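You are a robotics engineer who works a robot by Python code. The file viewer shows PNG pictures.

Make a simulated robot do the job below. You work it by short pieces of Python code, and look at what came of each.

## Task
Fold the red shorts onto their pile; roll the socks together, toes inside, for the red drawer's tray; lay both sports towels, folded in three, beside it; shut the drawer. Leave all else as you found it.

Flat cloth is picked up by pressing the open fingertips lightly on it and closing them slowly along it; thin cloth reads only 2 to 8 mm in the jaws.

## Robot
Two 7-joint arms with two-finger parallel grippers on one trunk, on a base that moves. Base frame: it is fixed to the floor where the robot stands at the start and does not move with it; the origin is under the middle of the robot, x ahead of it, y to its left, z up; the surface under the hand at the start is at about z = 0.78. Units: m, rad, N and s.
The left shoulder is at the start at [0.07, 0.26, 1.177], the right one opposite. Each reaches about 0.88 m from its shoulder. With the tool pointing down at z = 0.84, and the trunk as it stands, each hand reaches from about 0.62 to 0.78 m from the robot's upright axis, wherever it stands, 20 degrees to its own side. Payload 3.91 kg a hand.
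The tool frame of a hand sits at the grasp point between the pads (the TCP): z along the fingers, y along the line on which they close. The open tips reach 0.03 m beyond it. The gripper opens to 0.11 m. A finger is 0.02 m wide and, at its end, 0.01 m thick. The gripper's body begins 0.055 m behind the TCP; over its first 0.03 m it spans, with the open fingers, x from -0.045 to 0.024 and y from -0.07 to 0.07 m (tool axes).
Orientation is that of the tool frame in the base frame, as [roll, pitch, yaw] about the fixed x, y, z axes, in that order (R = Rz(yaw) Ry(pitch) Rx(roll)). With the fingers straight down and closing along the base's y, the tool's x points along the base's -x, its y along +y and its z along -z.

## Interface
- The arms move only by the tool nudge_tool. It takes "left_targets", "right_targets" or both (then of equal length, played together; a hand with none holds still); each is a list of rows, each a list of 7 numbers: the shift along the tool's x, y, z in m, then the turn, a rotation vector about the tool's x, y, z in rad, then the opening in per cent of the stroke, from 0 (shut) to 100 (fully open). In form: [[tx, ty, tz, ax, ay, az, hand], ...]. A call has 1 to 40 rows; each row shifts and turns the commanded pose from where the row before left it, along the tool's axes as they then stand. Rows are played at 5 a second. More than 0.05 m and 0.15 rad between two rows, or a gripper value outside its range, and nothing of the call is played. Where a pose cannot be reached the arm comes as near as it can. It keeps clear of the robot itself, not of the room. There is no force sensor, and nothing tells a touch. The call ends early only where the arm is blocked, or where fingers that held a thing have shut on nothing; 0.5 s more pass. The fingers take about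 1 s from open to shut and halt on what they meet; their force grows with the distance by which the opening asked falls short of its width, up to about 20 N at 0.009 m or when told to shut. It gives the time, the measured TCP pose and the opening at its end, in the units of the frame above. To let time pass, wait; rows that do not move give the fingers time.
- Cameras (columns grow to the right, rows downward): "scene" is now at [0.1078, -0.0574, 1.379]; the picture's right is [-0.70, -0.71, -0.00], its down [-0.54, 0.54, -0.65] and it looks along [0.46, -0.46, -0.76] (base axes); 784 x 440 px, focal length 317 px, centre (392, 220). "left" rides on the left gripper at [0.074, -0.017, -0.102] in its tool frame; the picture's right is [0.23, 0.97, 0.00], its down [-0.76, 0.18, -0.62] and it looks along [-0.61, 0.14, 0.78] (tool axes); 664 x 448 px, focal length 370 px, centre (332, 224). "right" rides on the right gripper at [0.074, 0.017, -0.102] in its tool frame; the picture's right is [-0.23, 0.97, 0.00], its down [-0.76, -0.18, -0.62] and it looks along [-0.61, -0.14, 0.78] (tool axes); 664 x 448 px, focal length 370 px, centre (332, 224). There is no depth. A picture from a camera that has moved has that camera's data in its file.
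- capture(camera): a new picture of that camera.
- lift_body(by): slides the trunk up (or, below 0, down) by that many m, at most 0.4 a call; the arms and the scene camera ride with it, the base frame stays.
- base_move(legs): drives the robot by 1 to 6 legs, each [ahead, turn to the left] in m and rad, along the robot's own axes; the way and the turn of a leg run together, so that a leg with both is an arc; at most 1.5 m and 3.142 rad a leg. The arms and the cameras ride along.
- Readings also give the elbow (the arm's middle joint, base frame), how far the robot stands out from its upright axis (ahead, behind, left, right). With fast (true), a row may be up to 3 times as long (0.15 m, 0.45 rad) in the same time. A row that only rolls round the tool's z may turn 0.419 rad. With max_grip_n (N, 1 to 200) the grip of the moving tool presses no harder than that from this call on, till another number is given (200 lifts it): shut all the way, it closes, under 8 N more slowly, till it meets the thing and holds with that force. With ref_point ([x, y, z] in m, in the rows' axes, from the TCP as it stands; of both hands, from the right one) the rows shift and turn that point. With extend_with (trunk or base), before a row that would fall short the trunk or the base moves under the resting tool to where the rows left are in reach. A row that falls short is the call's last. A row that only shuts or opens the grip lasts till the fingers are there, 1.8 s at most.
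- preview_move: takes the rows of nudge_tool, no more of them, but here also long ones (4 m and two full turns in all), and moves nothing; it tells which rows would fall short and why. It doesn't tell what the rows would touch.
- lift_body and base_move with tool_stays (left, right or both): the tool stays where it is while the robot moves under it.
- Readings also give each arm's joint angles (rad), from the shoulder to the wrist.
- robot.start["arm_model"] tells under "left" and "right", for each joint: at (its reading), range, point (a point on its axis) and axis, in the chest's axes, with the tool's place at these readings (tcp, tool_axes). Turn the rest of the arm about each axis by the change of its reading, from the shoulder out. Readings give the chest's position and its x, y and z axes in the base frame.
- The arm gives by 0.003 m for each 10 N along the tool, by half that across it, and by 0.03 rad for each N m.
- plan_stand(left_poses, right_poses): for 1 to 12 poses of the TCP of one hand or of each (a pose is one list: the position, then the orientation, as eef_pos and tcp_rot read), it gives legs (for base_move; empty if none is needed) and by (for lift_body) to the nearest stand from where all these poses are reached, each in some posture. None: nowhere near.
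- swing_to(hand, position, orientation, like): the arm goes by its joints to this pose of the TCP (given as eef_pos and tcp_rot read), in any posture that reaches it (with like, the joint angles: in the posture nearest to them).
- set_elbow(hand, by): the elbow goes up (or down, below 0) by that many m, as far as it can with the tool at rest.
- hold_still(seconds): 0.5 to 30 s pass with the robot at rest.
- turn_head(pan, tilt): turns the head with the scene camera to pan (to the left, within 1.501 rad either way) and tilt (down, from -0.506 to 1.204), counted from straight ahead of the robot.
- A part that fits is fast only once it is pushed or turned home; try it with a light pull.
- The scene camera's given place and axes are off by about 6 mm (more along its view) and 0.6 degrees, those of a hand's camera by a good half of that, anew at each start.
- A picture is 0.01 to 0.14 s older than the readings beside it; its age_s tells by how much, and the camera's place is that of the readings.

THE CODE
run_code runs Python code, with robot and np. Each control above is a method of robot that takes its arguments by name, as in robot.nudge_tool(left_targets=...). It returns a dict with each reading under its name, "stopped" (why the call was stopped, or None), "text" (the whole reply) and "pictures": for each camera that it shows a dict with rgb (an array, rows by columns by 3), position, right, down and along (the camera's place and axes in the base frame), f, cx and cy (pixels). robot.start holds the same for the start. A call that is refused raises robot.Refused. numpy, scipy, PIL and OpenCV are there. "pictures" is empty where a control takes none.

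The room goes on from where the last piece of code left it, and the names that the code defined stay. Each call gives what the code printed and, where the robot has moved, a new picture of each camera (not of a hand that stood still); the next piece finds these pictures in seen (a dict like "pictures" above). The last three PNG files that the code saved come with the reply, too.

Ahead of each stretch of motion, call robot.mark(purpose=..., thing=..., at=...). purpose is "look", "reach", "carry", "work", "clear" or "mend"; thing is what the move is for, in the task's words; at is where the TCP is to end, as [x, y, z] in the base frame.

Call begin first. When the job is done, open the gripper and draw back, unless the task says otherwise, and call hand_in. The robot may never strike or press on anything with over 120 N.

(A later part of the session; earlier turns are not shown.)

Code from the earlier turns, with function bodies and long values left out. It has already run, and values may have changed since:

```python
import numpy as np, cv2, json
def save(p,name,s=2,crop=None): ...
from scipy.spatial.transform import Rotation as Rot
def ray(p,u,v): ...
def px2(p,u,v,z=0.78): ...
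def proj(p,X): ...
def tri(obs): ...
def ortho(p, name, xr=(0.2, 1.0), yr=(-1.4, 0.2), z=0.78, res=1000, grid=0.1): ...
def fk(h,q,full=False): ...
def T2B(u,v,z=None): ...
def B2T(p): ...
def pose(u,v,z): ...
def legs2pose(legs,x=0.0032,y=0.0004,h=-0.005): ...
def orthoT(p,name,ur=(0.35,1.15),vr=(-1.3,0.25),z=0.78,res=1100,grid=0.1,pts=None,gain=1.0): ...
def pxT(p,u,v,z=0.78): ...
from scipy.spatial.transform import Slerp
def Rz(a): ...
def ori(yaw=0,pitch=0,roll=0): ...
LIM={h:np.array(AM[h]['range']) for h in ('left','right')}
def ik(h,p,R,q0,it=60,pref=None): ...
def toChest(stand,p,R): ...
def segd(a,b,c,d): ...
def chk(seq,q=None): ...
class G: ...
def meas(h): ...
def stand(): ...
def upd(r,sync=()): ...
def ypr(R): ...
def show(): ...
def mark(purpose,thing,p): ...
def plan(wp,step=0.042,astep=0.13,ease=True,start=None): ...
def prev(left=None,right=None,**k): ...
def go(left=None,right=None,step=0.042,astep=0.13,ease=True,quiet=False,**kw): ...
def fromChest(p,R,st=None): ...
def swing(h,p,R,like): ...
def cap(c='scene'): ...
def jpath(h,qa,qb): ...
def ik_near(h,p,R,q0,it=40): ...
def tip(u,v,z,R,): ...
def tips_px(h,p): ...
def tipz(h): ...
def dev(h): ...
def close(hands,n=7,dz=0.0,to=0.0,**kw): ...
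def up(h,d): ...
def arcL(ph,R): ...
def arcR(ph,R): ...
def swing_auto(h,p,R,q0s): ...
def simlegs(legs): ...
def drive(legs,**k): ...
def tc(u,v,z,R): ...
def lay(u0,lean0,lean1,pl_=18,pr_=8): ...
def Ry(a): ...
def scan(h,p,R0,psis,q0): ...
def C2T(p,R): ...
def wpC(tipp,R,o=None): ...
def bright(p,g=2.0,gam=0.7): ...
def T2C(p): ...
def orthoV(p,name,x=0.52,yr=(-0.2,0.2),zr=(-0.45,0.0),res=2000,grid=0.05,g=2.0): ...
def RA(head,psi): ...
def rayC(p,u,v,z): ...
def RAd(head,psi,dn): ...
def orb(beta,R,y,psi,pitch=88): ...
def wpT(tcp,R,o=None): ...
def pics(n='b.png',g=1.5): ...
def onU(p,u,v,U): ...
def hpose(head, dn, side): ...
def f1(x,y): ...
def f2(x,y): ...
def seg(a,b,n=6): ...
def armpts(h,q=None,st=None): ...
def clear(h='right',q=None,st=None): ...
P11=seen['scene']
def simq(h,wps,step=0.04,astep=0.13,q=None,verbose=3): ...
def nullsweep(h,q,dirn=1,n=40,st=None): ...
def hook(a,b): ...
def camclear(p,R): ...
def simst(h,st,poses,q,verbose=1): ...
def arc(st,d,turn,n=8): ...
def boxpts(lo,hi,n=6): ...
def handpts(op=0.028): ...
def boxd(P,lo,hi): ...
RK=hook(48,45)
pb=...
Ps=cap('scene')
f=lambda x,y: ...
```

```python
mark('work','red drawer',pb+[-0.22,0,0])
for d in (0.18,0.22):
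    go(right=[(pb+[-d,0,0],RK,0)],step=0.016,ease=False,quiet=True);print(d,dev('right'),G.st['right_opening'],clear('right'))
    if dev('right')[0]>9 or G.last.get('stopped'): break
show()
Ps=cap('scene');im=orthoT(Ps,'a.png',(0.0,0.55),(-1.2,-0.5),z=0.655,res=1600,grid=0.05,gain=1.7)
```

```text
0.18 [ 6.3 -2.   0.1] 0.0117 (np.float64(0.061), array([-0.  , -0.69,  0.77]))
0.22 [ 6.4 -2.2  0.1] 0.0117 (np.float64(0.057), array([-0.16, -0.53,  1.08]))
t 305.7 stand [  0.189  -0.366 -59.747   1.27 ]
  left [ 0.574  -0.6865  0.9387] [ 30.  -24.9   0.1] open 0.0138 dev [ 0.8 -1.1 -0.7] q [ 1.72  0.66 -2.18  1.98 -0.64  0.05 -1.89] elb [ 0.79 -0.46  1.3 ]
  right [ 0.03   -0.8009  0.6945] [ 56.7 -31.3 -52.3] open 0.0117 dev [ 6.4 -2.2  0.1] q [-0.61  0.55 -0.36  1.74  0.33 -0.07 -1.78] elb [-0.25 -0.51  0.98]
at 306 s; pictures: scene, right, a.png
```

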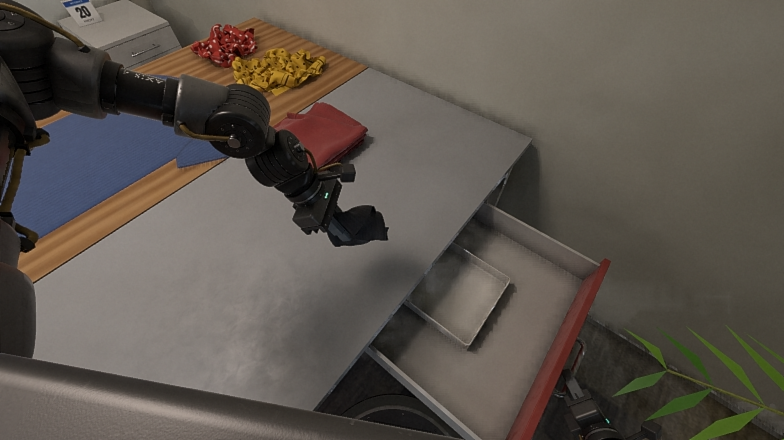

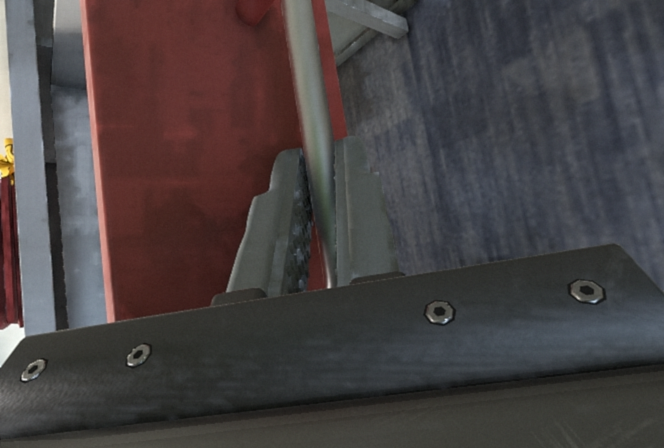

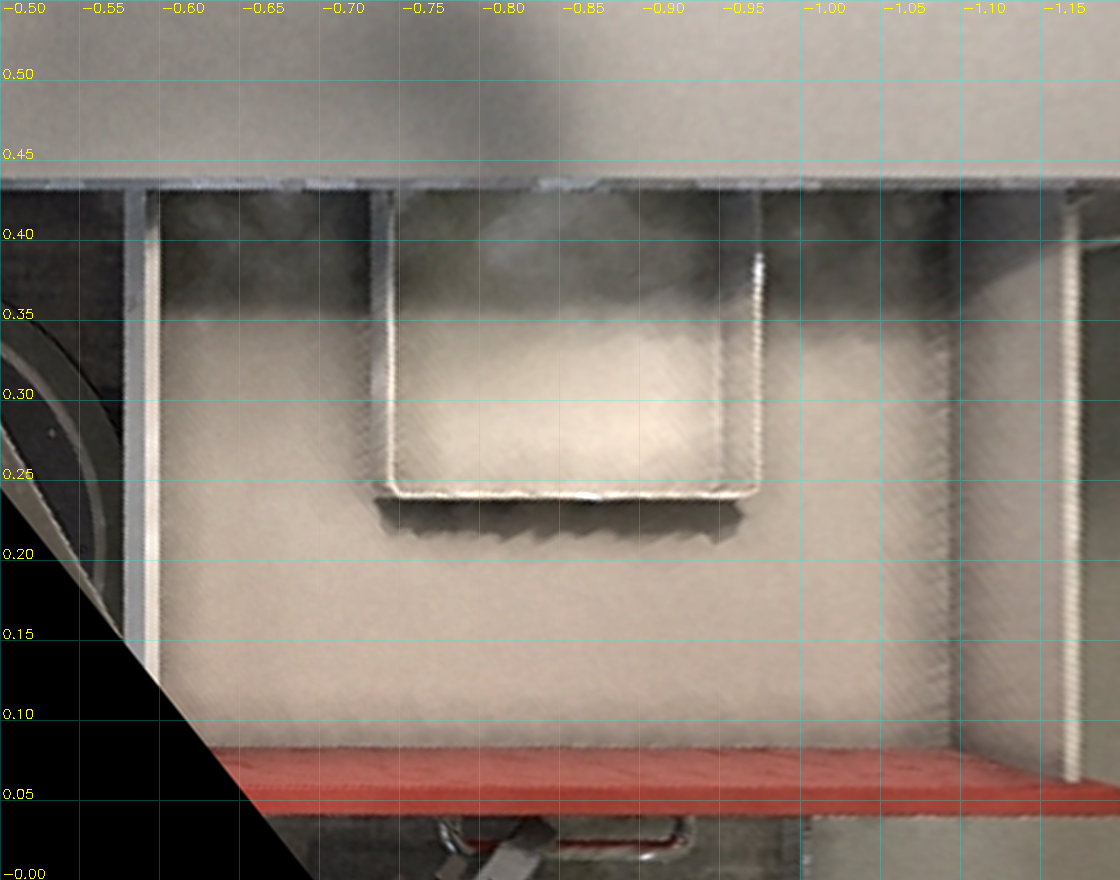

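```python
im=orthoT(P11,'a.png',(0.38,1.08),(-0.2,0.3),z=0.79,res=2000,grid=0.05,gain=1.3)
print(B2T(P11['position']))
```

```text
[ 0.2087883 -0.3217255  1.4626   ]
at 306 s; pictures: a.png
```

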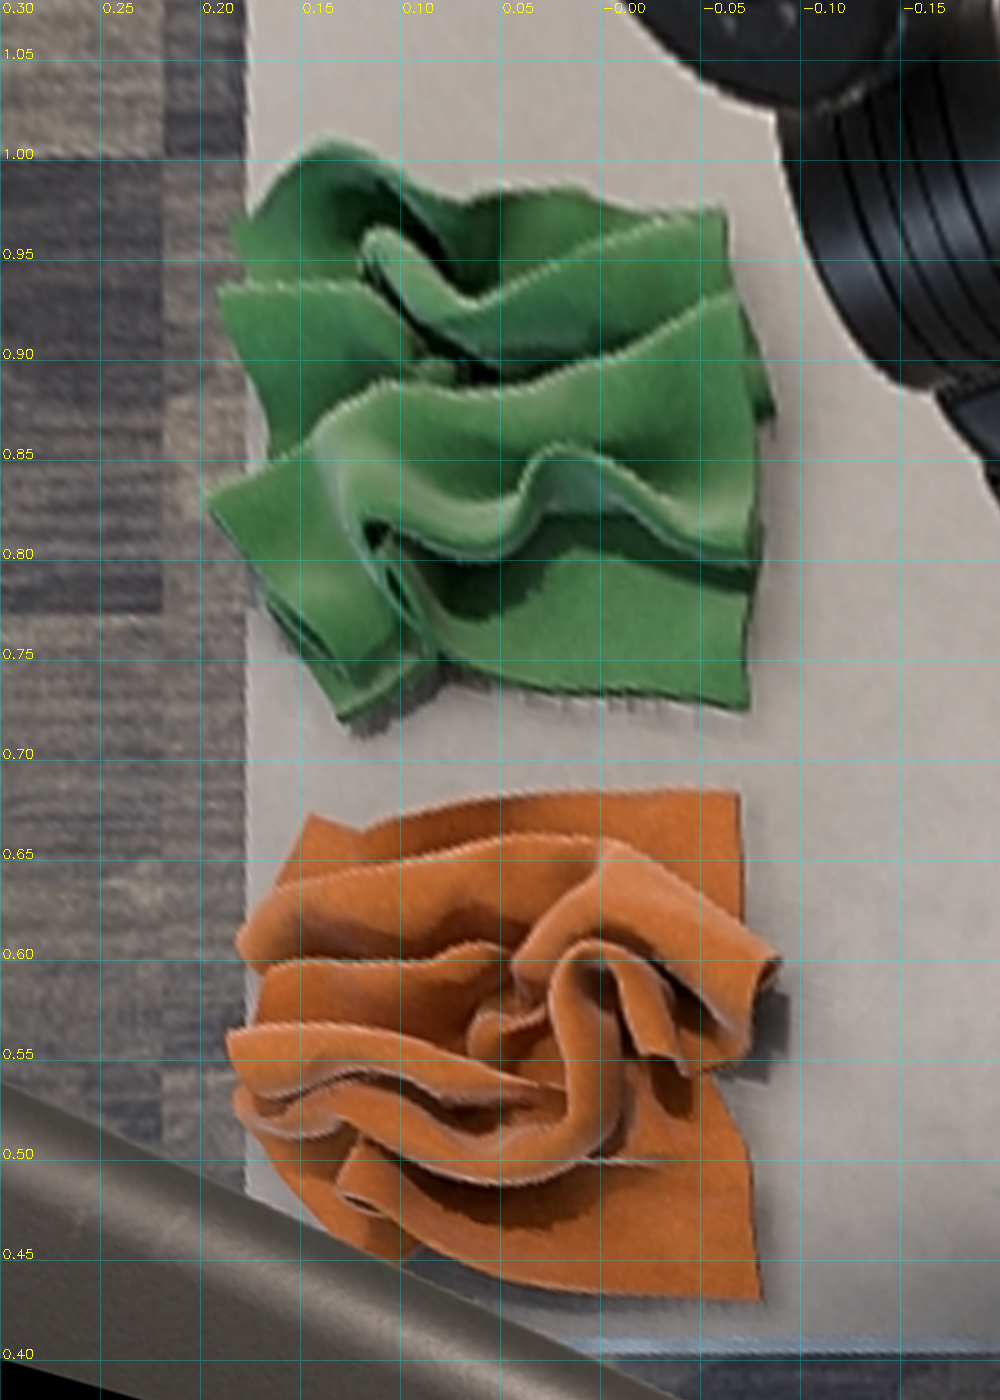

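```python
Pr=cap('right');save(bright(Pr,1.6),'a.png',4,(0,0,200,345))
def onV(p,u,v,V):
    o=B2T(p['position']);d=B2T(p['position']+ray(p,u,v))-o if np.shape(ray(p,u,v))==(3,) else B2T(ray(p,u,v)[0]+ray(p,u,v)[1])-o
    return o+d*(V-o[1])/d[1]
print(B2T(Pr['position']),onV(Pr,68,88,-1.095),onV(Pr,54,84,-1.095))
```

```text
[-0.06722685 -0.78172688  0.7748    ] [ 0.54444569 -1.095       0.72480769] [ 0.53871424 -1.095       0.7412504 ]
at 306 s; pictures: a.png
```

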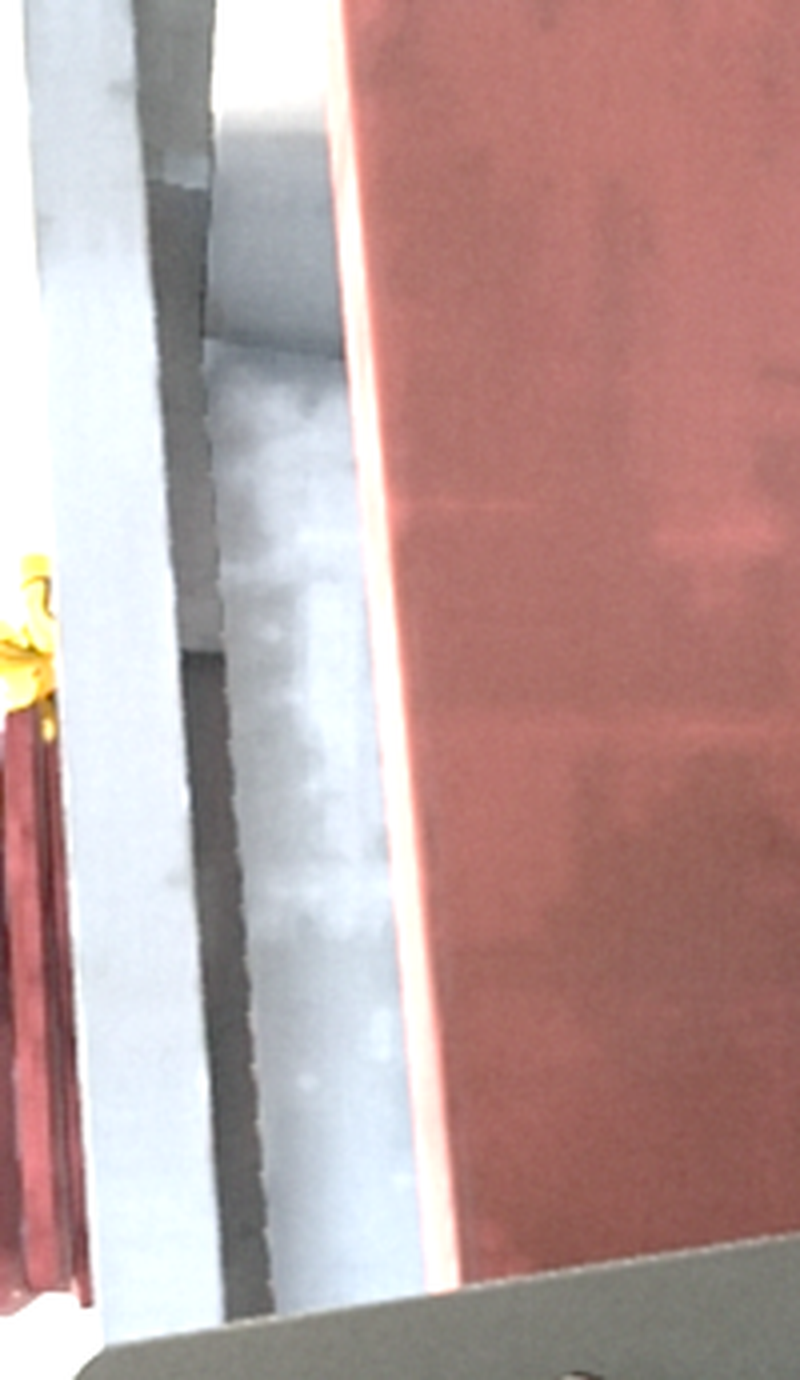

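```python
Ps=cap('scene');save(bright(Ps,3.0),'a.png',10,(300,185,400,260))
Pl=cap('left');save(bright(Pl,2.2),'b.png',1.5)
HPl=handpts(0.05)
Rn=meas('left')[1];pn=meas('left')[0]
def sockR(yaw,tilt): 
    return Rz(np.radians(yaw))@Rot.from_euler('y',-np.radians(0)).as_matrix()@Rot.from_euler('x',np.radians(-tilt)).as_matrix()@ori(0,-25)
for yaw in (45,60,75,90):
  for tilt in (30,45):
    R=sockR(yaw,tilt);p=np.array([0.34,-0.80,0.70])
    q=simst('left',stand(),[(pn+(p-pn)*t,Slerp([0,1],Rot.from_matrix([Rn,R]))(t).as_matrix()) for t in np.linspace(0,1,8)],G.st['left_joint angles'],verbose=7) if False else None
    q=np.array(G.st['left_joint angles'])
    for t in np.linspace(0,1,10): q,e=ik_near('left',*toChest(stand(),pn+(p-pn)*t,Slerp([0,1],Rot.from_matrix([Rn,R]))(t).as_matrix()),q)
    a=armpts('left',q)
    print(yaw,tilt,R[:,2].round(2),'tab',boxd(HPl@R.T+p,[0.408,-2,0.745],[1,0,0.78]).round(3),'low',(HPl@R.T+p)[:,2].min().round(3),round(e,3),q.round(2),a[1].round(2),a[3].round(2))
```

```text
45 30 [ 0.02 -0.62 -0.78] tab -0.009 low 0.655 0.0 [ 1.04 -0.13 -2.26  1.31 -0.31 -0.88 -1.84] [ 0.54 -0.6   1.06] [ 0.34 -0.68  0.85]
45 45 [ 0.15 -0.75 -0.64] tab 0.003 low 0.653 0.0 [ 0.99 -0.2  -2.4   1.26 -0.13 -1.13 -1.97] [ 0.51 -0.6   1.05] [ 0.31 -0.66  0.82]
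60 30 [ 0.18 -0.59 -0.78] tab -0.003 low 0.655 0.0 [ 1.01 -0.23 -2.22  1.21 -0.6  -0.97 -1.45] [ 0.5  -0.61  1.06] [ 0.31 -0.69  0.85]
60 45 [ 0.34 -0.69 -0.64] tab 0.012 low 0.653 0.0 [ 0.93 -0.32 -2.29  1.09 -0.64 -1.19 -1.46] [ 0.46 -0.6   1.04] [ 0.27 -0.67  0.82]
75 30 [ 0.33 -0.53 -0.78] tab 0.008 low 0.655 0.0 [ 0.97 -0.35 -2.19  1.03 -0.88 -0.96 -1.06] [ 0.46 -0.61  1.06] [ 0.28 -0.7   0.85]
75 45 [ 0.51 -0.57 -0.64] tab 0.025 low 0.653 0.018 [ 0.81 -0.35 -2.08  0.87 -0.78 -1.29 -1.4 ] [ 0.44 -0.58  1.02] [ 0.26 -0.69  0.82]
90 30 [ 0.45 -0.42 -0.78] tab 0.023 low 0.655 0.021 [ 0.84 -0.35 -1.92  0.83 -0.96 -1.12 -1.09] [ 0.44 -0.59  1.03] [ 0.27 -0.72  0.84]
90 45 [ 0.64 -0.42 -0.64] tab 0.038 low 0.653 0.042 [ 0.69 -0.35 -1.84  0.7  -0.54 -1.45 -1.66] [ 0.42 -0.56  1.  ] [ 0.25 -0.72  0.81]
at 306 s; pictures: a.png, b.png
```

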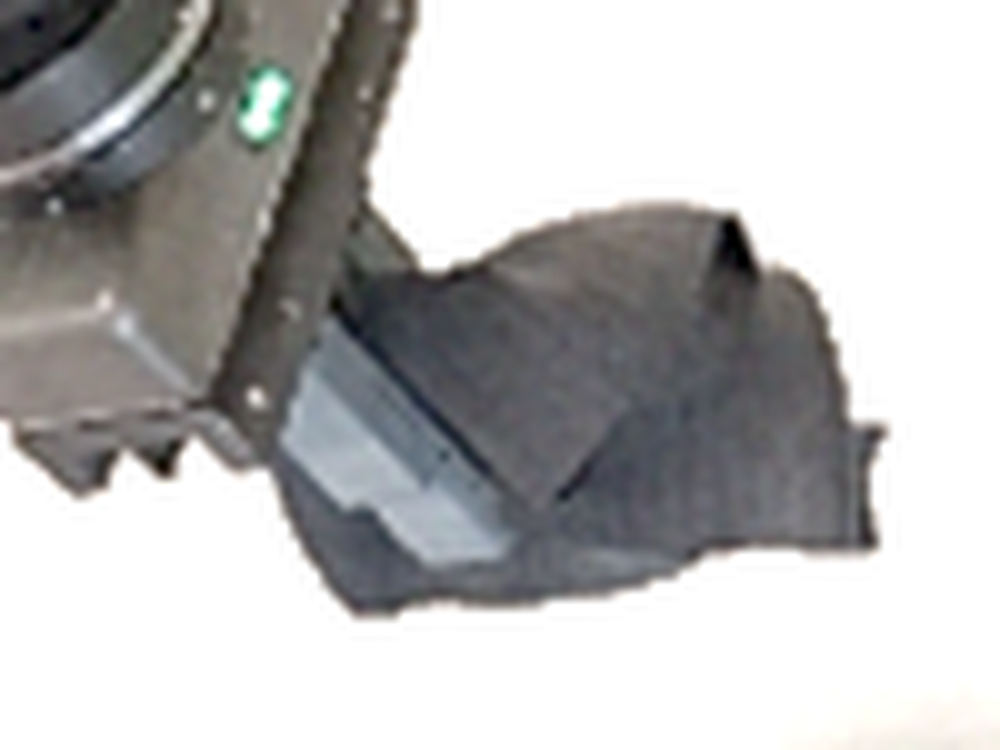

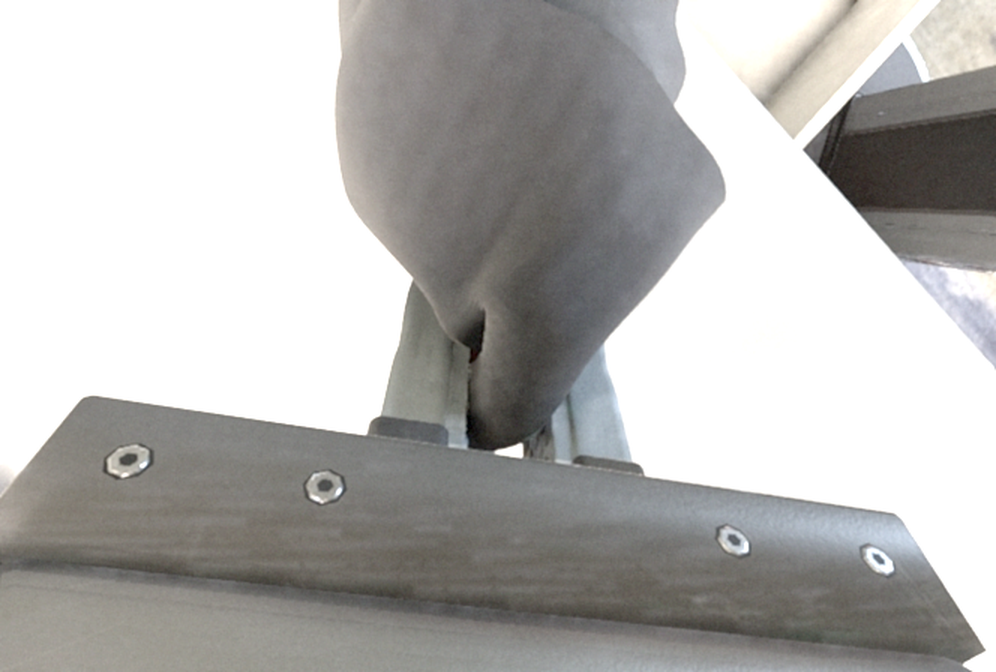

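```python
for d in (0.22,0.24,0.26):
    q,e=ik_near('right',*toChest(stand(),pb-[d,0,0],RK),G.st['right_joint angles'])
    q2,e=ik_near('right',*toChest(stand(),pb-[d,0,0]-RK[:,2]*0.045,RK),q)
    print(d,clear('right',q),clear('right',q2),camclear(pb-[d,0,0]-RK[:,2]*0.045,RK))
for yaw,tilt,p in ((60,45,[0.335,-0.79,0.70]),(70,42,[0.335,-0.785,0.70]),(52,45,[0.335,-0.79,0.70])):
    R=sockR(yaw,tilt);p=np.array(p)
    r=prev(left=[([0.36,-0.76,0.87],sockR(yaw-10,tilt-15)),(p+[-0.02,0,0.07],R),(p,R)])
```

```text
0.22 (np.float64(0.056), array([-0.17, -0.52,  1.08])) (np.float64(0.047), array([-0.18, -0.51,  1.1 ])) 0.09
0.24 (np.float64(0.047), array([-0.17, -0.53,  1.09])) (np.float64(0.04), array([-0.19, -0.51,  1.11])) 0.1
0.26 (np.float64(0.04), array([-0.18, -0.53,  1.09])) (np.float64(0.032), array([-0.23, -0.51,  1.09])) 0.109
12 rows: left hand would fall short: row 10 (row 10: the arm would meet the robot's body; short by 0.037 m and 0.07 rad; another posture of the arm reaches the last pose; with extend_with the robot looks for a place from which the rows are in reach)
12 rows: left hand would fall short: row 9, 10 (row 9: joint 2, 5 at its end (1 is at the shoulder); short by 0.031 m and 0.087 rad; another posture of the arm reaches the last pose; with extend_with the robot looks for a place from which the rows are in reach)
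12 rows: every row is in reach
at 306 s; pictures: scene
```

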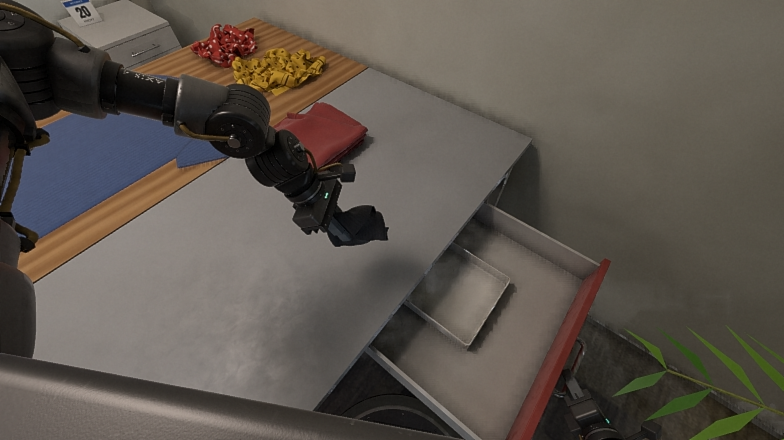

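```python
pr=meas('right')[0];pback=pr-RK[:,2]*0.047
q2,e=ik_near('right',*toChest(stand(),pback,RK),G.st['right_joint angles'])
s0=stand()
cl=[clear('right',q2,(s0[0],s0[1],s0[2]-t,s0[3]))[0] for t in range(0,22,3)];print(cl)
if min(cl)>0.04:
    mark('clear','red drawer handle',pback)
    go(right=[(pr,RK,26),(pr,RK,26),(pback,RK,26)],step=0.025,quiet=True);print(clear('right'),G.st['right_opening'],dev('right'))
    mark('carry','socks',[0.335,-0.79,0.70])
    drive([[0,-18]]);print(clear('right'))
```

```text
[np.float64(0.048), np.float64(0.058), np.float64(0.069), np.float64(0.082), np.float64(0.095), np.float64(0.108), np.float64(0.123), np.float64(0.137)]
(np.float64(0.049), array([-0.18, -0.51,  1.1 ])) 0.0288 [-0.4 -0.4 -0.4]
  -> 0.189 -0.366 -77.7
t 309.1 stand [  0.187  -0.367 -77.738   1.27 ]
  left [ 0.4573 -0.7878  0.9395] [ 12.1 -24.9   0. ] open 0.0135 dev [0. 0. 0.] q [ 1.72  0.66 -2.18  1.99 -0.64  0.05 -1.89] elb [ 0.73 -0.64  1.3 ]
  right [-0.1066 -0.6937  0.7184] [ 38.2 -31.6 -52.1] open 0.0288 dev [0. 0. 0.] q [-0.74  0.57 -0.34  1.85  0.39 -0.07 -1.8 ] elb [-0.29 -0.34  1.01]
(np.float64(0.121), array([-0.18, -0.41,  1.13]))
at 309 s; pictures: scene, right, left
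```

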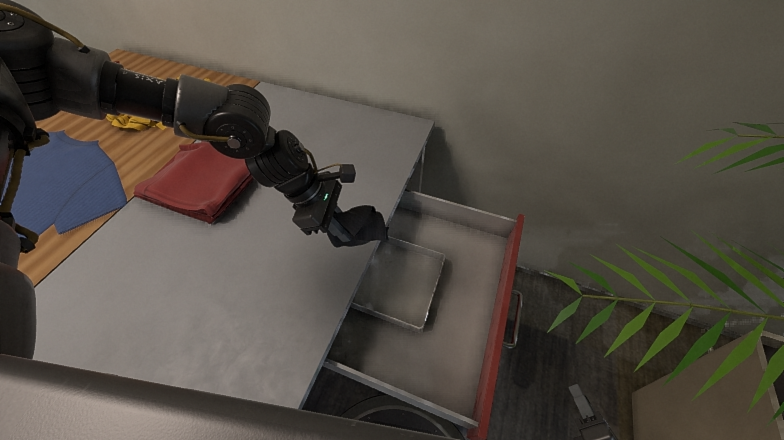

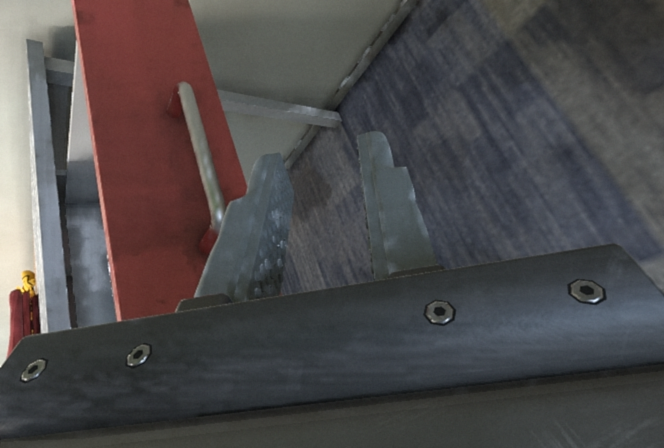

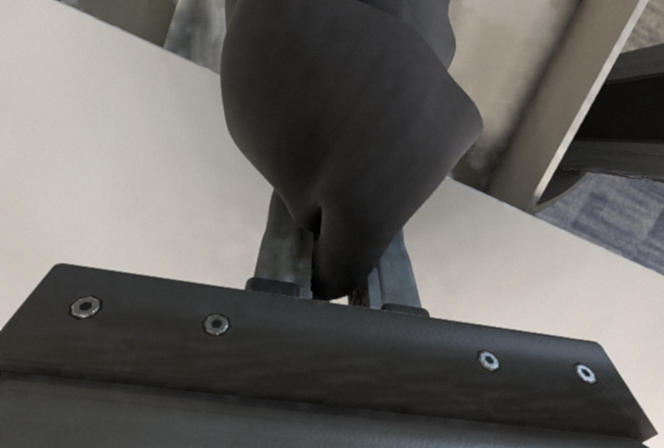

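```python
Ps=seen['scene'];im=orthoT(Ps,'a.png',(0.0,0.55),(-1.2,-0.5),z=0.68,res=1400,grid=0.05,gain=1.7)
print([pxT(Ps,633,392,z).round(2) for z in (0.0,0.3,0.5)])
for yaw,tilt,p in ((70,45,[0.34,-0.79,0.70]),(78,45,[0.345,-0.79,0.70]),(85,45,[0.345,-0.795,0.70])):
    R=sockR(yaw,tilt);p=np.array(p)
    print(yaw,'tab',boxd(HPl@R.T+p,[0.408,-2,0.745],[1,0,0.78]).round(3),boxd(HPl@R.T+p+[-0.02,0,0.07],[0.408,-2,0.745],[1,0,0.78]).round(3))
    r=prev(left=[([0.35,-0.78,0.87],sockR(yaw-20,tilt-15)),(p+[-0.02,0,0.07],R),(p,R)])
```

```text
[array([-0.63, -1.01,  0.  ]), array([-0.46, -0.9 ,  0.3 ]), array([-0.34, -0.83,  0.5 ])]
70 tab 0.02 0.045
13 rows: left hand would fall short: row 10, 11 (row 10: joint 2, 5 at its end (1 is at the shoulder); short by 0.033 m and 0.122 rad; another posture of the arm reaches the last pose; with extend_with the robot looks for a place from which the rows are in reach)
78 tab 0.023 0.038
14 rows: left hand would fall short: row 10, 11, 12 (row 10: joint 2, 5 at its end (1 is at the shoulder); short by 0.01 m and 0.052 rad; another posture of the arm reaches the last pose; with extend_with the robot looks for a place from which the rows are in reach)
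85 tab 0.03 0.037
15 rows: left hand would fall short: row 11, 12, 13 (row 11: joint 2, 5 at its end (1 is at the shoulder); short by 0.02 m and 0.087 rad; another posture of the arm reaches the last pose; with extend_with the robot looks for a place from which the rows are in reach)
at 309 s; pictures: scene, a.png
```

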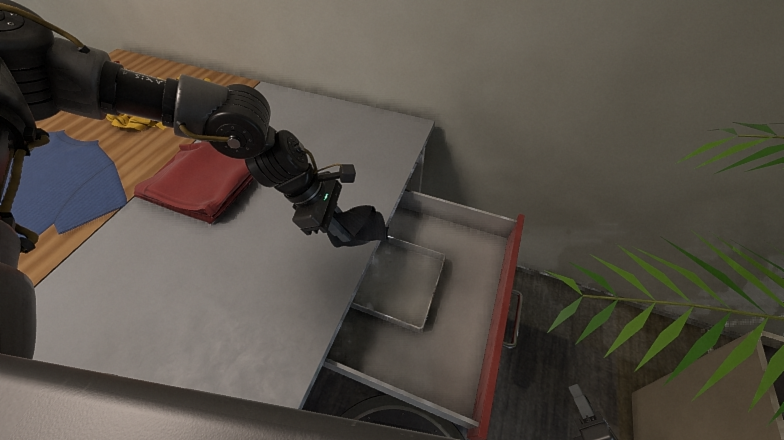

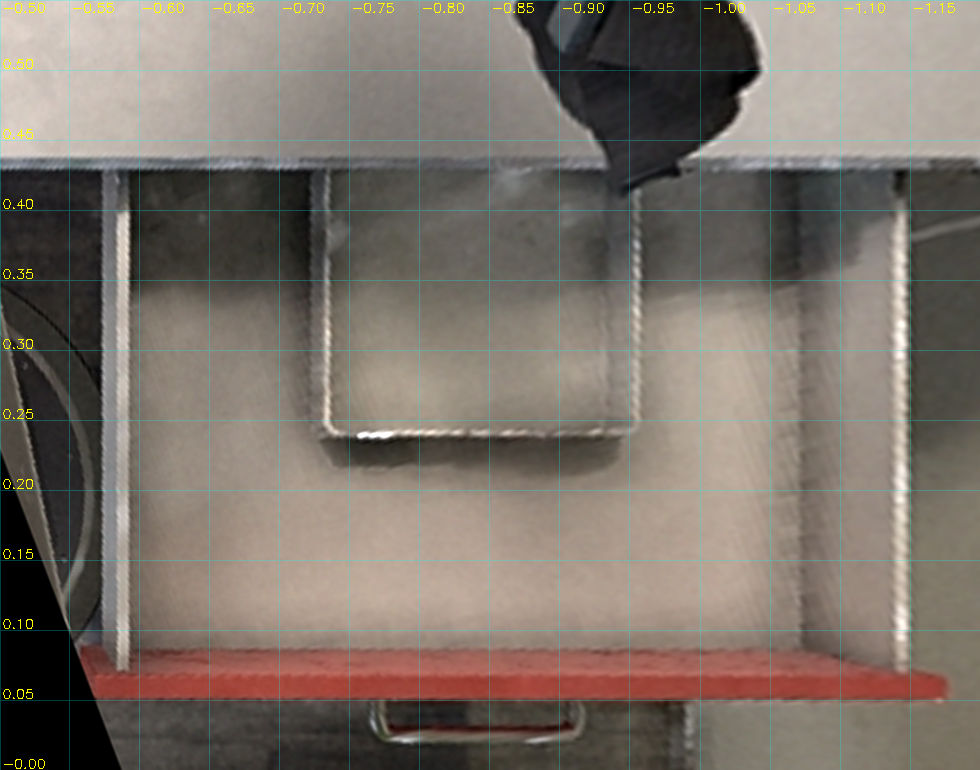

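```python
print(LIM['left'].round(2).tolist())
for yaw,tilt in ((60,45),(70,45),(70,35)):
    R=sockR(yaw,tilt);p=np.array([0.34,-0.79,0.70]);q=np.array(G.st['left_joint angles']);pn,Rn=meas('left')
    for t in np.linspace(0,1,10): q,e=ik_near('left',*toChest(stand(),pn+(p-pn)*t,Slerp([0,1],Rot.from_matrix([Rn,R]))(t).as_matrix()),q)
    print('--',yaw,tilt,round(e,3),q.round(2))
    fam=nullsweep('left',q,1,25)[::-1]+nullsweep('left',q,-1,35)[1:]
    for q in fam[::4]: print(q.round(2),armpts('left',q)[1].round(2))
```

```text
[[-1.15, 2.97], [-0.4, 2.57], [-2.57, 2.57], [0.03, 2.51], [-1.47, 1.47], [-1.5, 1.5], [-3.0, 3.0]]
-- 60 45 0.0 [ 0.88 -0.07 -2.09  1.29 -1.17 -1.41 -0.92]
[ 1.   -0.3  -2.49  1.24 -1.31 -1.08 -0.42] [ 0.39 -0.69  1.06]
[ 0.94 -0.18 -2.26  1.25 -1.3  -1.27 -0.64] [ 0.43 -0.68  1.04]
[ 0.88 -0.07 -2.09  1.29 -1.17 -1.41 -0.92] [ 0.46 -0.67  1.02]
-- 70 45 0.004 [ 0.94 -0.31 -2.37  1.09 -1.42 -1.05 -0.36]
[ 0.96 -0.34 -2.43  1.1  -1.4  -0.99 -0.32] [ 0.37 -0.68  1.05]
-- 70 35 0.0 [ 0.96 -0.11 -2.13  1.29 -1.26 -1.17 -0.6 ]
[ 1.09 -0.3  -2.49  1.3  -1.22 -0.89 -0.29] [ 0.4  -0.7   1.08]
[ 1.   -0.17 -2.25  1.28 -1.26 -1.07 -0.49] [ 0.43 -0.69  1.06]
[ 0.91 -0.06 -2.02  1.29 -1.24 -1.25 -0.72] [ 0.47 -0.67  1.03]
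[ 0.83  0.02 -1.85  1.33 -1.1  -1.38 -1.  ] [ 0.49 -0.65  1.01]
[ 0.78  0.09 -1.77  1.38 -0.88 -1.45 -1.29] [ 0.52 -0.64  1.  ]
at 309 s; pictures: none, as the robot has not moved
```

```python
def sockR(yaw,tilt,pitch=-25): return Rz(np.radians(yaw))@Rot.from_euler('x',np.radians(-tilt)).as_matrix()@ori(0,pitch)
def margin(h,q): return float(np.minimum(q-LIM[h][:,0],LIM[h][:,1]-q).min())
res=[];s0=stand();pn,Rn=meas('left')
for zt in (1.27,1.17):
  st=(s0[0],s0[1],s0[2],zt)
  for yaw in (50,60,70):
    for tilt in (35,45):
      for pitch in (-25,-15):
        R=sockR(yaw,tilt,pitch)
        u=0.37
        while boxd(HPl@R.T+[u,-0.79,0.70],[0.408,-2,0.745],[1,0,0.78])<0.012: u-=0.003
        p=np.array([u,-0.79,0.70]);q=np.array(G.st['left_joint angles'])
        for t in np.linspace(0,1,10): q,e=ik_near('left',*toChest(st,pn+(p-pn)*t,Slerp([0,1],Rot.from_matrix([Rn,R]))(t).as_matrix()),q,it=10)
        print(zt,yaw,tilt,pitch,'u',round(u,3),'end',round(u-0.105*np.cos(np.radians(yaw)),3),'e',round(e,3),'m',round(margin('left',q),2),q.round(2))
```

```text
1.27 50 35 -25 u 0.322 end 0.255 e 0.0 m 0.25 [ 1.    0.05 -2.2   1.51 -0.57 -1.25 -1.42]
1.27 50 35 -15 u 0.331 end 0.264 e 0.0 m 0.3 [ 1.03 -0.11 -2.21  1.37 -1.12 -1.06 -0.91]
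1.27 50 45 -25 u 0.331 end 0.264 e 0.0 m 0.08 [ 0.95  0.02 -2.23  1.46 -0.59 -1.42 -1.45]
1.27 50 45 -15 u 0.343 end 0.276 e 0.0 m 0.17 [ 0.95 -0.15 -2.21  1.26 -1.3  -1.22 -0.8 ]
1.27 60 35 -25 u 0.328 end 0.275 e 0.0 m 0.24 [ 0.96 -0.02 -2.11  1.4  -0.99 -1.26 -0.99]
1.27 60 35 -15 u 0.337 end 0.284 e 0.0 m 0.21 [ 1.03 -0.18 -2.24  1.27 -1.26 -0.95 -0.64]
1.27 60 45 -25 u 0.337 end 0.284 e 0.0 m 0.1 [ 0.88 -0.08 -2.09  1.28 -1.18 -1.4  -0.9 ]
1.27 60 45 -15 u 0.349 end 0.296 e 0.0 m 0.05 [ 0.97 -0.27 -2.31  1.13 -1.41 -1.01 -0.53]
1.27 70 35 -25 u 0.334 end 0.298 e 0.0 m 0.2 [ 0.96 -0.13 -2.14  1.27 -1.27 -1.16 -0.59]
1.27 70 35 -15 u 0.343 end 0.307 e 0.0 m 0.14 [ 1.04 -0.25 -2.27  1.18 -1.33 -0.82 -0.46]
1.27 70 45 -25 u 0.346 end 0.31 e 0.009 m 0.05 [ 0.91 -0.25 -2.25  1.1  -1.42 -1.15 -0.44]
1.27 70 45 -15 u 0.355 end 0.319 e 0.005 m 0.05 [ 0.98 -0.35 -2.42  1.02 -1.42 -0.79 -0.38]
1.17 50 35 -25 u 0.322 end 0.255 e 0.0 m 0.09 [ 1.29 -0.19 -2.33  1.76 -1.38 -1.06 -0.36]
1.17 50 35 -15 u 0.331 end 0.264 e 0.0 m 0.11 [ 1.36 -0.29 -2.4   1.71 -1.36 -0.79 -0.32]
1.17 50 45 -25 u 0.331 end 0.264 e 0.057 m 0.05 [ 1.28 -0.35 -2.52  1.69 -1.42 -0.97 -0.01]
1.17 50 45 -15 u 0.343 end 0.276 e 0.041 m 0.05 [ 1.31 -0.35 -2.52  1.65 -1.42 -0.77 -0.1 ]
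1.17 60 35 -25 u 0.328 end 0.275 e 0.001 m 0.05 [ 1.33 -0.32 -2.44  1.71 -1.42 -0.87 -0.08]
1.17 60 35 -15 u 0.337 end 0.284 e 0.0 m 0.07 [ 1.36 -0.33 -2.41  1.65 -1.39 -0.66 -0.16]
1.17 60 45 -25 u 0.337 end 0.284 e 0.069 m 0.05 [ 1.28 -0.35 -2.52  1.62 -1.42 -0.81  0.09]
1.17 60 45 -15 u 0.349 end 0.296 e 0.051 m 0.05 [ 1.32 -0.35 -2.52  1.57 -1.42 -0.62 -0.02]
1.17 70 35 -25 u 0.334 end 0.298 e 0.016 m 0.05 [ 1.34 -0.35 -2.47  1.65 -1.42 -0.72  0.08]
1.17 70 35 -15 u 0.343 end 0.307 e 0.002 m 0.05 [ 1.36 -0.35 -2.41  1.58 -1.42 -0.54 -0.05]
1.17 70 45 -25 u 0.346 end 0.31 e 0.074 m 0.05 [ 1.28 -0.35 -2.52  1.55 -1.42 -0.66  0.16]
1.17 70 45 -15 u 0.355 end 0.319 e 0.058 m 0.05 [ 1.32 -0.35 -2.52  1.49 -1.42 -0.48  0.03]
at 309 s; pictures: none, as the robot has not moved
```

```python
OB={'table':([0.408,-2,0.745],[1.2,0.2,0.78]),'trayL':([0.238,-0.737,0.65],[0.54,-0.731,0.682]),'trayF':([0.238,-0.958,0.65],[0.244,-0.731,0.682]),'floor':([0.08,-1.1,0.6],[0.54,-0.59,0.653]),'sideL':([0.08,-0.592,0.64],[0.54,-0.578,0.733])}
def chk(p,R,op):
    P=np.vstack([handpts(op),boxpts([-0.04,-0.04,-0.24],[0.04,0.04,-0.09],6)])@R.T+p
    return {k:round(float(boxd(P,*b)),3) for k,b in OB.items()}
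for yaw,tilt,pit in ((62,40,-20),(66,38,-20)):
    R=sockR(yaw,tilt,pit);p=np.array([0.338,-0.81,0.699])
    print(chk(p,R,0.05),chk(p+[-0.005,0.04,0.008],R,0.05),chk(p+[-0.025,0,0.07],R,0.015))
    r=prev(left=[([0.345,-0.80,0.87],sockR(yaw-22,tilt-15,-23)),(p+[-0.012,0,0.07],R),(p,R),(p+[-0.005,0.04,0.01],R),(p+[-0.02,0.07,0.07],R)])
```

```text
{'table': 0.015, 'trayL': 0.005, 'trayF': 0.021, 'floor': -0.001, 'sideL': 0.091} {'table': 0.02, 'trayL': 0.004, 'trayF': 0.027, 'floor': 0.007, 'sideL': 0.065} {'table': 0.066, 'trayL': 0.071, 'trayF': 0.076, 'floor': 0.081, 'sideL': 0.116}
15 rows: left hand would fall short: row 14, 15 (row 14: the arm would meet the robot's body; short by 0.028 m and 0.0 rad; another posture of the arm reaches the last pose; with extend_with the robot looks for a place from which the rows are in reach)
{'table': 0.015, 'trayL': 0.005, 'trayF': 0.023, 'floor': -0.0, 'sideL': 0.099} {'table': 0.02, 'trayL': 0.006, 'trayF': 0.028, 'floor': 0.008, 'sideL': 0.071} {'table': 0.065, 'trayL': 0.073, 'trayF': 0.077, 'floor': 0.08, 'sideL': 0.121}
15 rows: left hand would fall short: row 14, 15 (row 14: the arm would meet the robot's body; short by 0.022 m and 0.0 rad; another posture of the arm reaches the last pose; with extend_with the robot looks for a place from which the rows are in reach)
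at 309 s; pictures: scene
```

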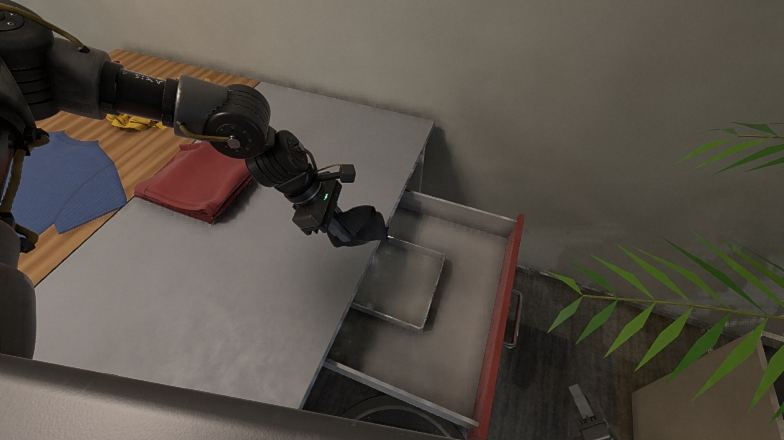

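```python
RS=sockR(64,39,-20);pS=np.array([0.336,-0.815,0.70])
mark('carry','socks',pS)
wp=[([0.345,-0.805,0.875],sockR(42,24,-23)),(pS+[-0.012,0,0.075],RS),(pS+[-0.003,0,0.03],RS)]
r=prev(left=wp)
if 'every row' in r['text']: go(left=wp,step=[0.042,0.04,0.025])
Ps=cap('scene');save(bright(Ps,2.2),'a.png',7,(320,210,480,360))
```

```text
12 rows: every row is in reach
t 312.0 stand [  0.187  -0.367 -77.852   1.271]
  left [ 0.3332 -0.815   0.73  ] [ 51.2 -15.4 -40.7] open 0.0132 dev [ 0.2 -0.  -0. ] q [ 1.11 -0.27 -2.34  1.27 -1.33 -0.9  -0.46] elb [ 0.4  -0.71  1.09]
  right [-0.1067 -0.6936  0.7185] [ 38.2 -31.6 -52.1] open 0.0288 dev [-0.   0.1  0.1] q [-0.74  0.57 -0.34  1.85  0.39 -0.07 -1.8 ] elb [-0.29 -0.34  1.01]
at 312 s; pictures: scene, left, a.png
```

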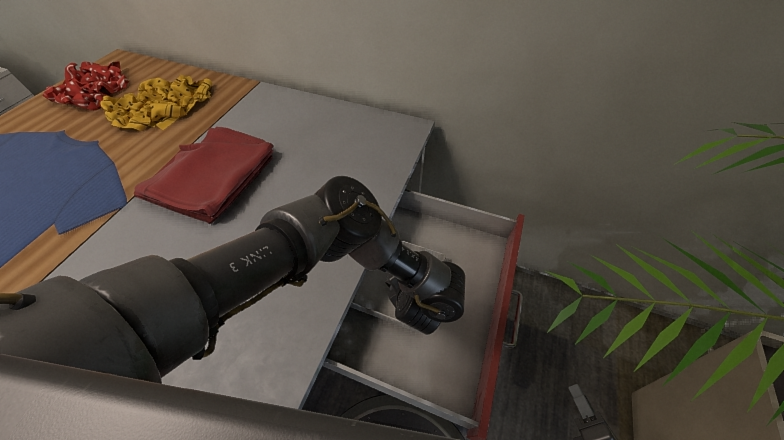

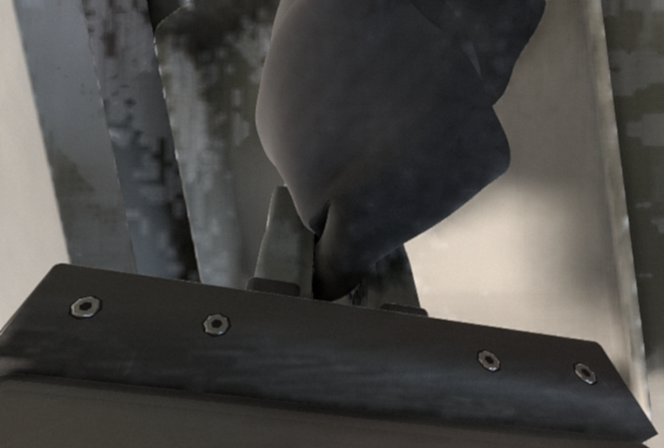

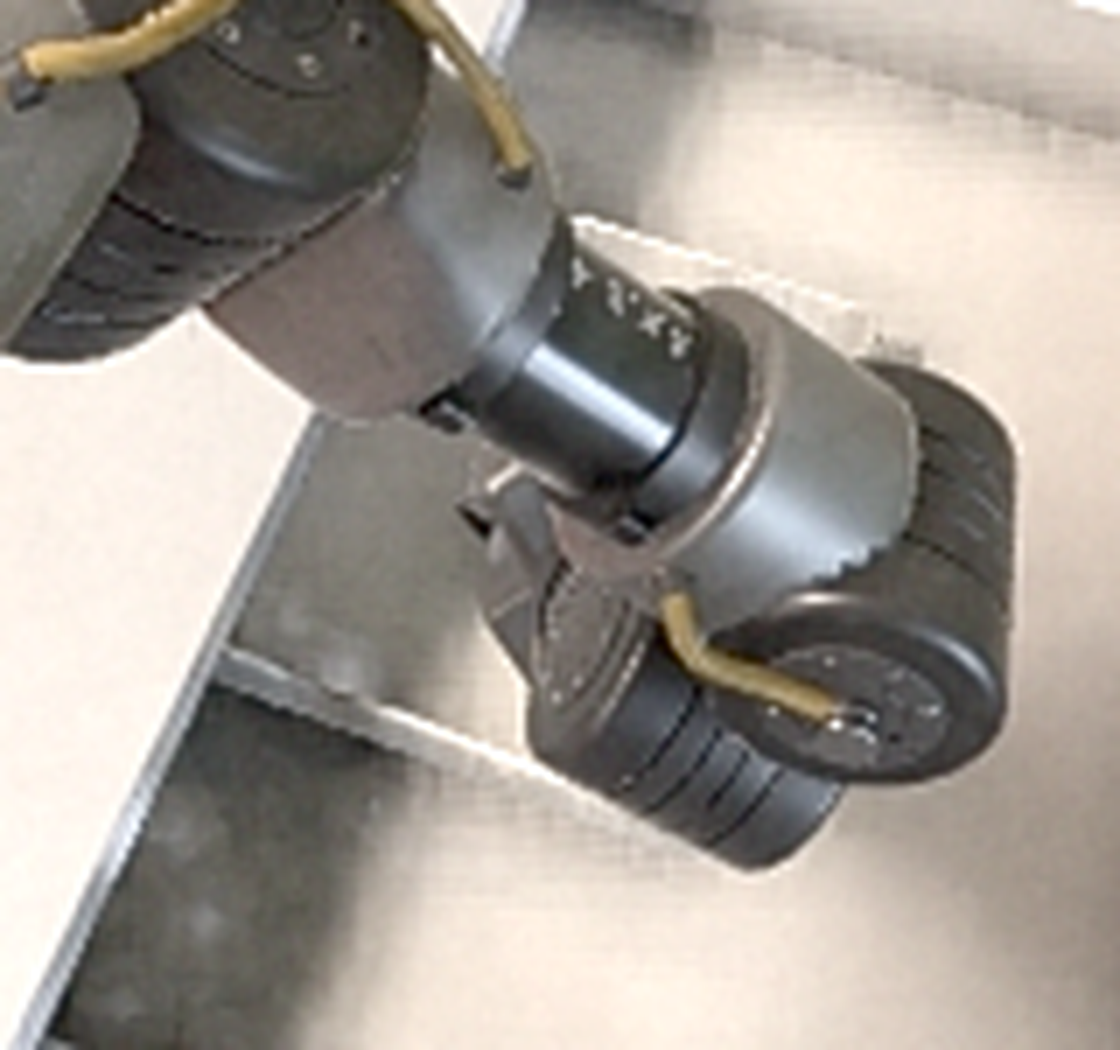

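```python
Pl=seen['left'];a=onU(Pl,628,230,0.241);b=onU(Pl,603,20,0.241);print(a,b,pxT(Pl,157,35,a[2]),pxT(Pl,198,275,a[2]))
go(left=[(pS,RS)],step=0.015)
Pl=cap('left');save(bright(Pl,1.8),'a.png',1.2)
```

```text
[ 0.241      -0.77191455  0.54677134] [ 0.241      -0.90233012  0.53681817] [ 0.67219737 -1.05464495  0.54677134] [ 0.68085502 -0.75214963  0.54677134]
t 315.4 stand [  0.187  -0.367 -77.852   1.271]
  left [ 0.3359 -0.8151  0.7004] [ 51.2 -15.4 -40.7] open 0.0132 dev [-0.1 -0.1  0.4] q [ 1.02 -0.22 -2.27  1.16 -1.22 -1.   -0.65] elb [ 0.42 -0.7   1.06]
  right [-0.1066 -0.6936  0.7187] [ 38.2 -31.7 -52.1] open 0.0288 dev [0.1 0.1 0.3] q [-0.74  0.57 -0.34  1.85  0.39 -0.07 -1.8 ] elb [-0.29 -0.34  1.01]
at 316 s; pictures: scene, left, a.png
```

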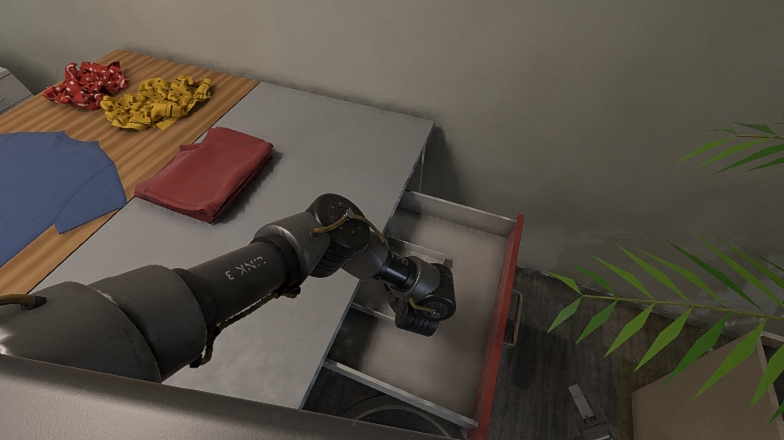

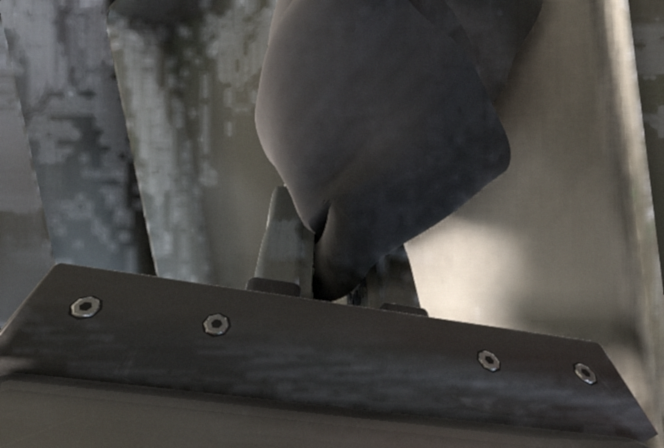

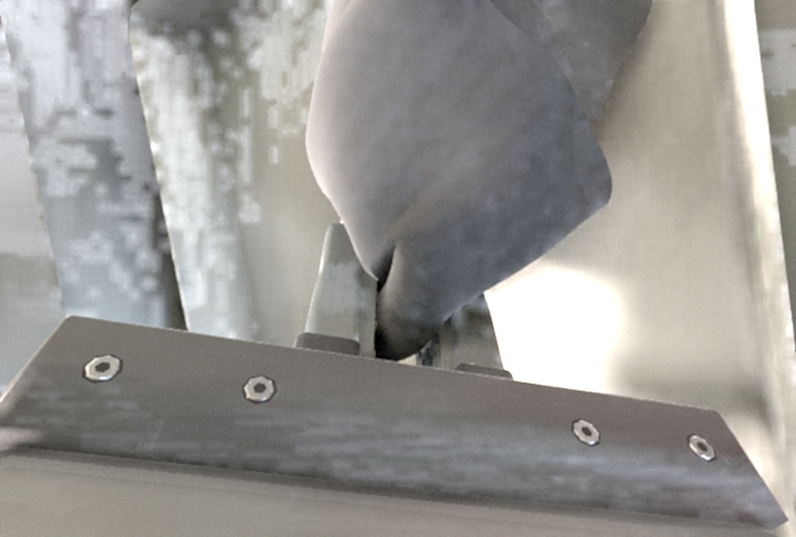

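```python
Pl2=Pl
P1=dict(Pl2);P1['position']=np.array(Pl2['position'])+T2B(-0.0027,0,0.0296)
for z in (0.67,0.675,0.68,0.685,0.69):
    print(z,'rear',pxT(P1,157,35,z).round(3),pxT(P1,198,275,z).round(3),pxT(Pl2,108,12,z).round(3),pxT(Pl2,156,272,z).round(3),'front',pxT(P1,628,230,z).round(3),pxT(Pl2,655,230,z).round(3))
```

```text
0.67 rear [ 0.497 -0.954  0.67 ] [ 0.501 -0.781  0.67 ] [ 0.503 -0.962  0.67 ] [ 0.507 -0.791  0.67 ] front [ 0.25  -0.793  0.67 ] [ 0.249 -0.797  0.67 ]
0.675 rear [ 0.49  -0.95   0.675] [ 0.494 -0.782  0.675] [ 0.494 -0.957  0.675] [ 0.498 -0.792  0.675] front [ 0.25  -0.793  0.675] [ 0.249 -0.798  0.675]
0.68 rear [ 0.482 -0.946  0.68 ] [ 0.487 -0.784  0.68 ] [ 0.486 -0.952  0.68 ] [ 0.489 -0.793  0.68 ] front [ 0.25  -0.794  0.68 ] [ 0.25  -0.799  0.68 ]
0.685 rear [ 0.475 -0.942  0.685] [ 0.48  -0.785  0.685] [ 0.477 -0.947  0.685] [ 0.48  -0.794  0.685] front [ 0.251 -0.795  0.685] [ 0.25  -0.799  0.685]
0.69 rear [ 0.468 -0.938  0.69 ] [ 0.472 -0.786  0.69 ] [ 0.468 -0.941  0.69 ] [ 0.471 -0.795  0.69 ] front [ 0.251 -0.796  0.69 ] [ 0.251 -0.8    0.69 ]
at 316 s; pictures: none, as the robot has not moved
```

```python
mark('clear','socks',pS+[-0.005,0.04,0.02])
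G.op['left']=12
close(['left'],n=5,dz=0.003,to=44.0)
Pl=cap('left');save(bright(Pl,1.8),'a.png',1.2)
```

```text
closed [('left', 0.0483, array([-0.3, -0.6, -0.1]))]
at 332 s; pictures: scene, left, a.png
```

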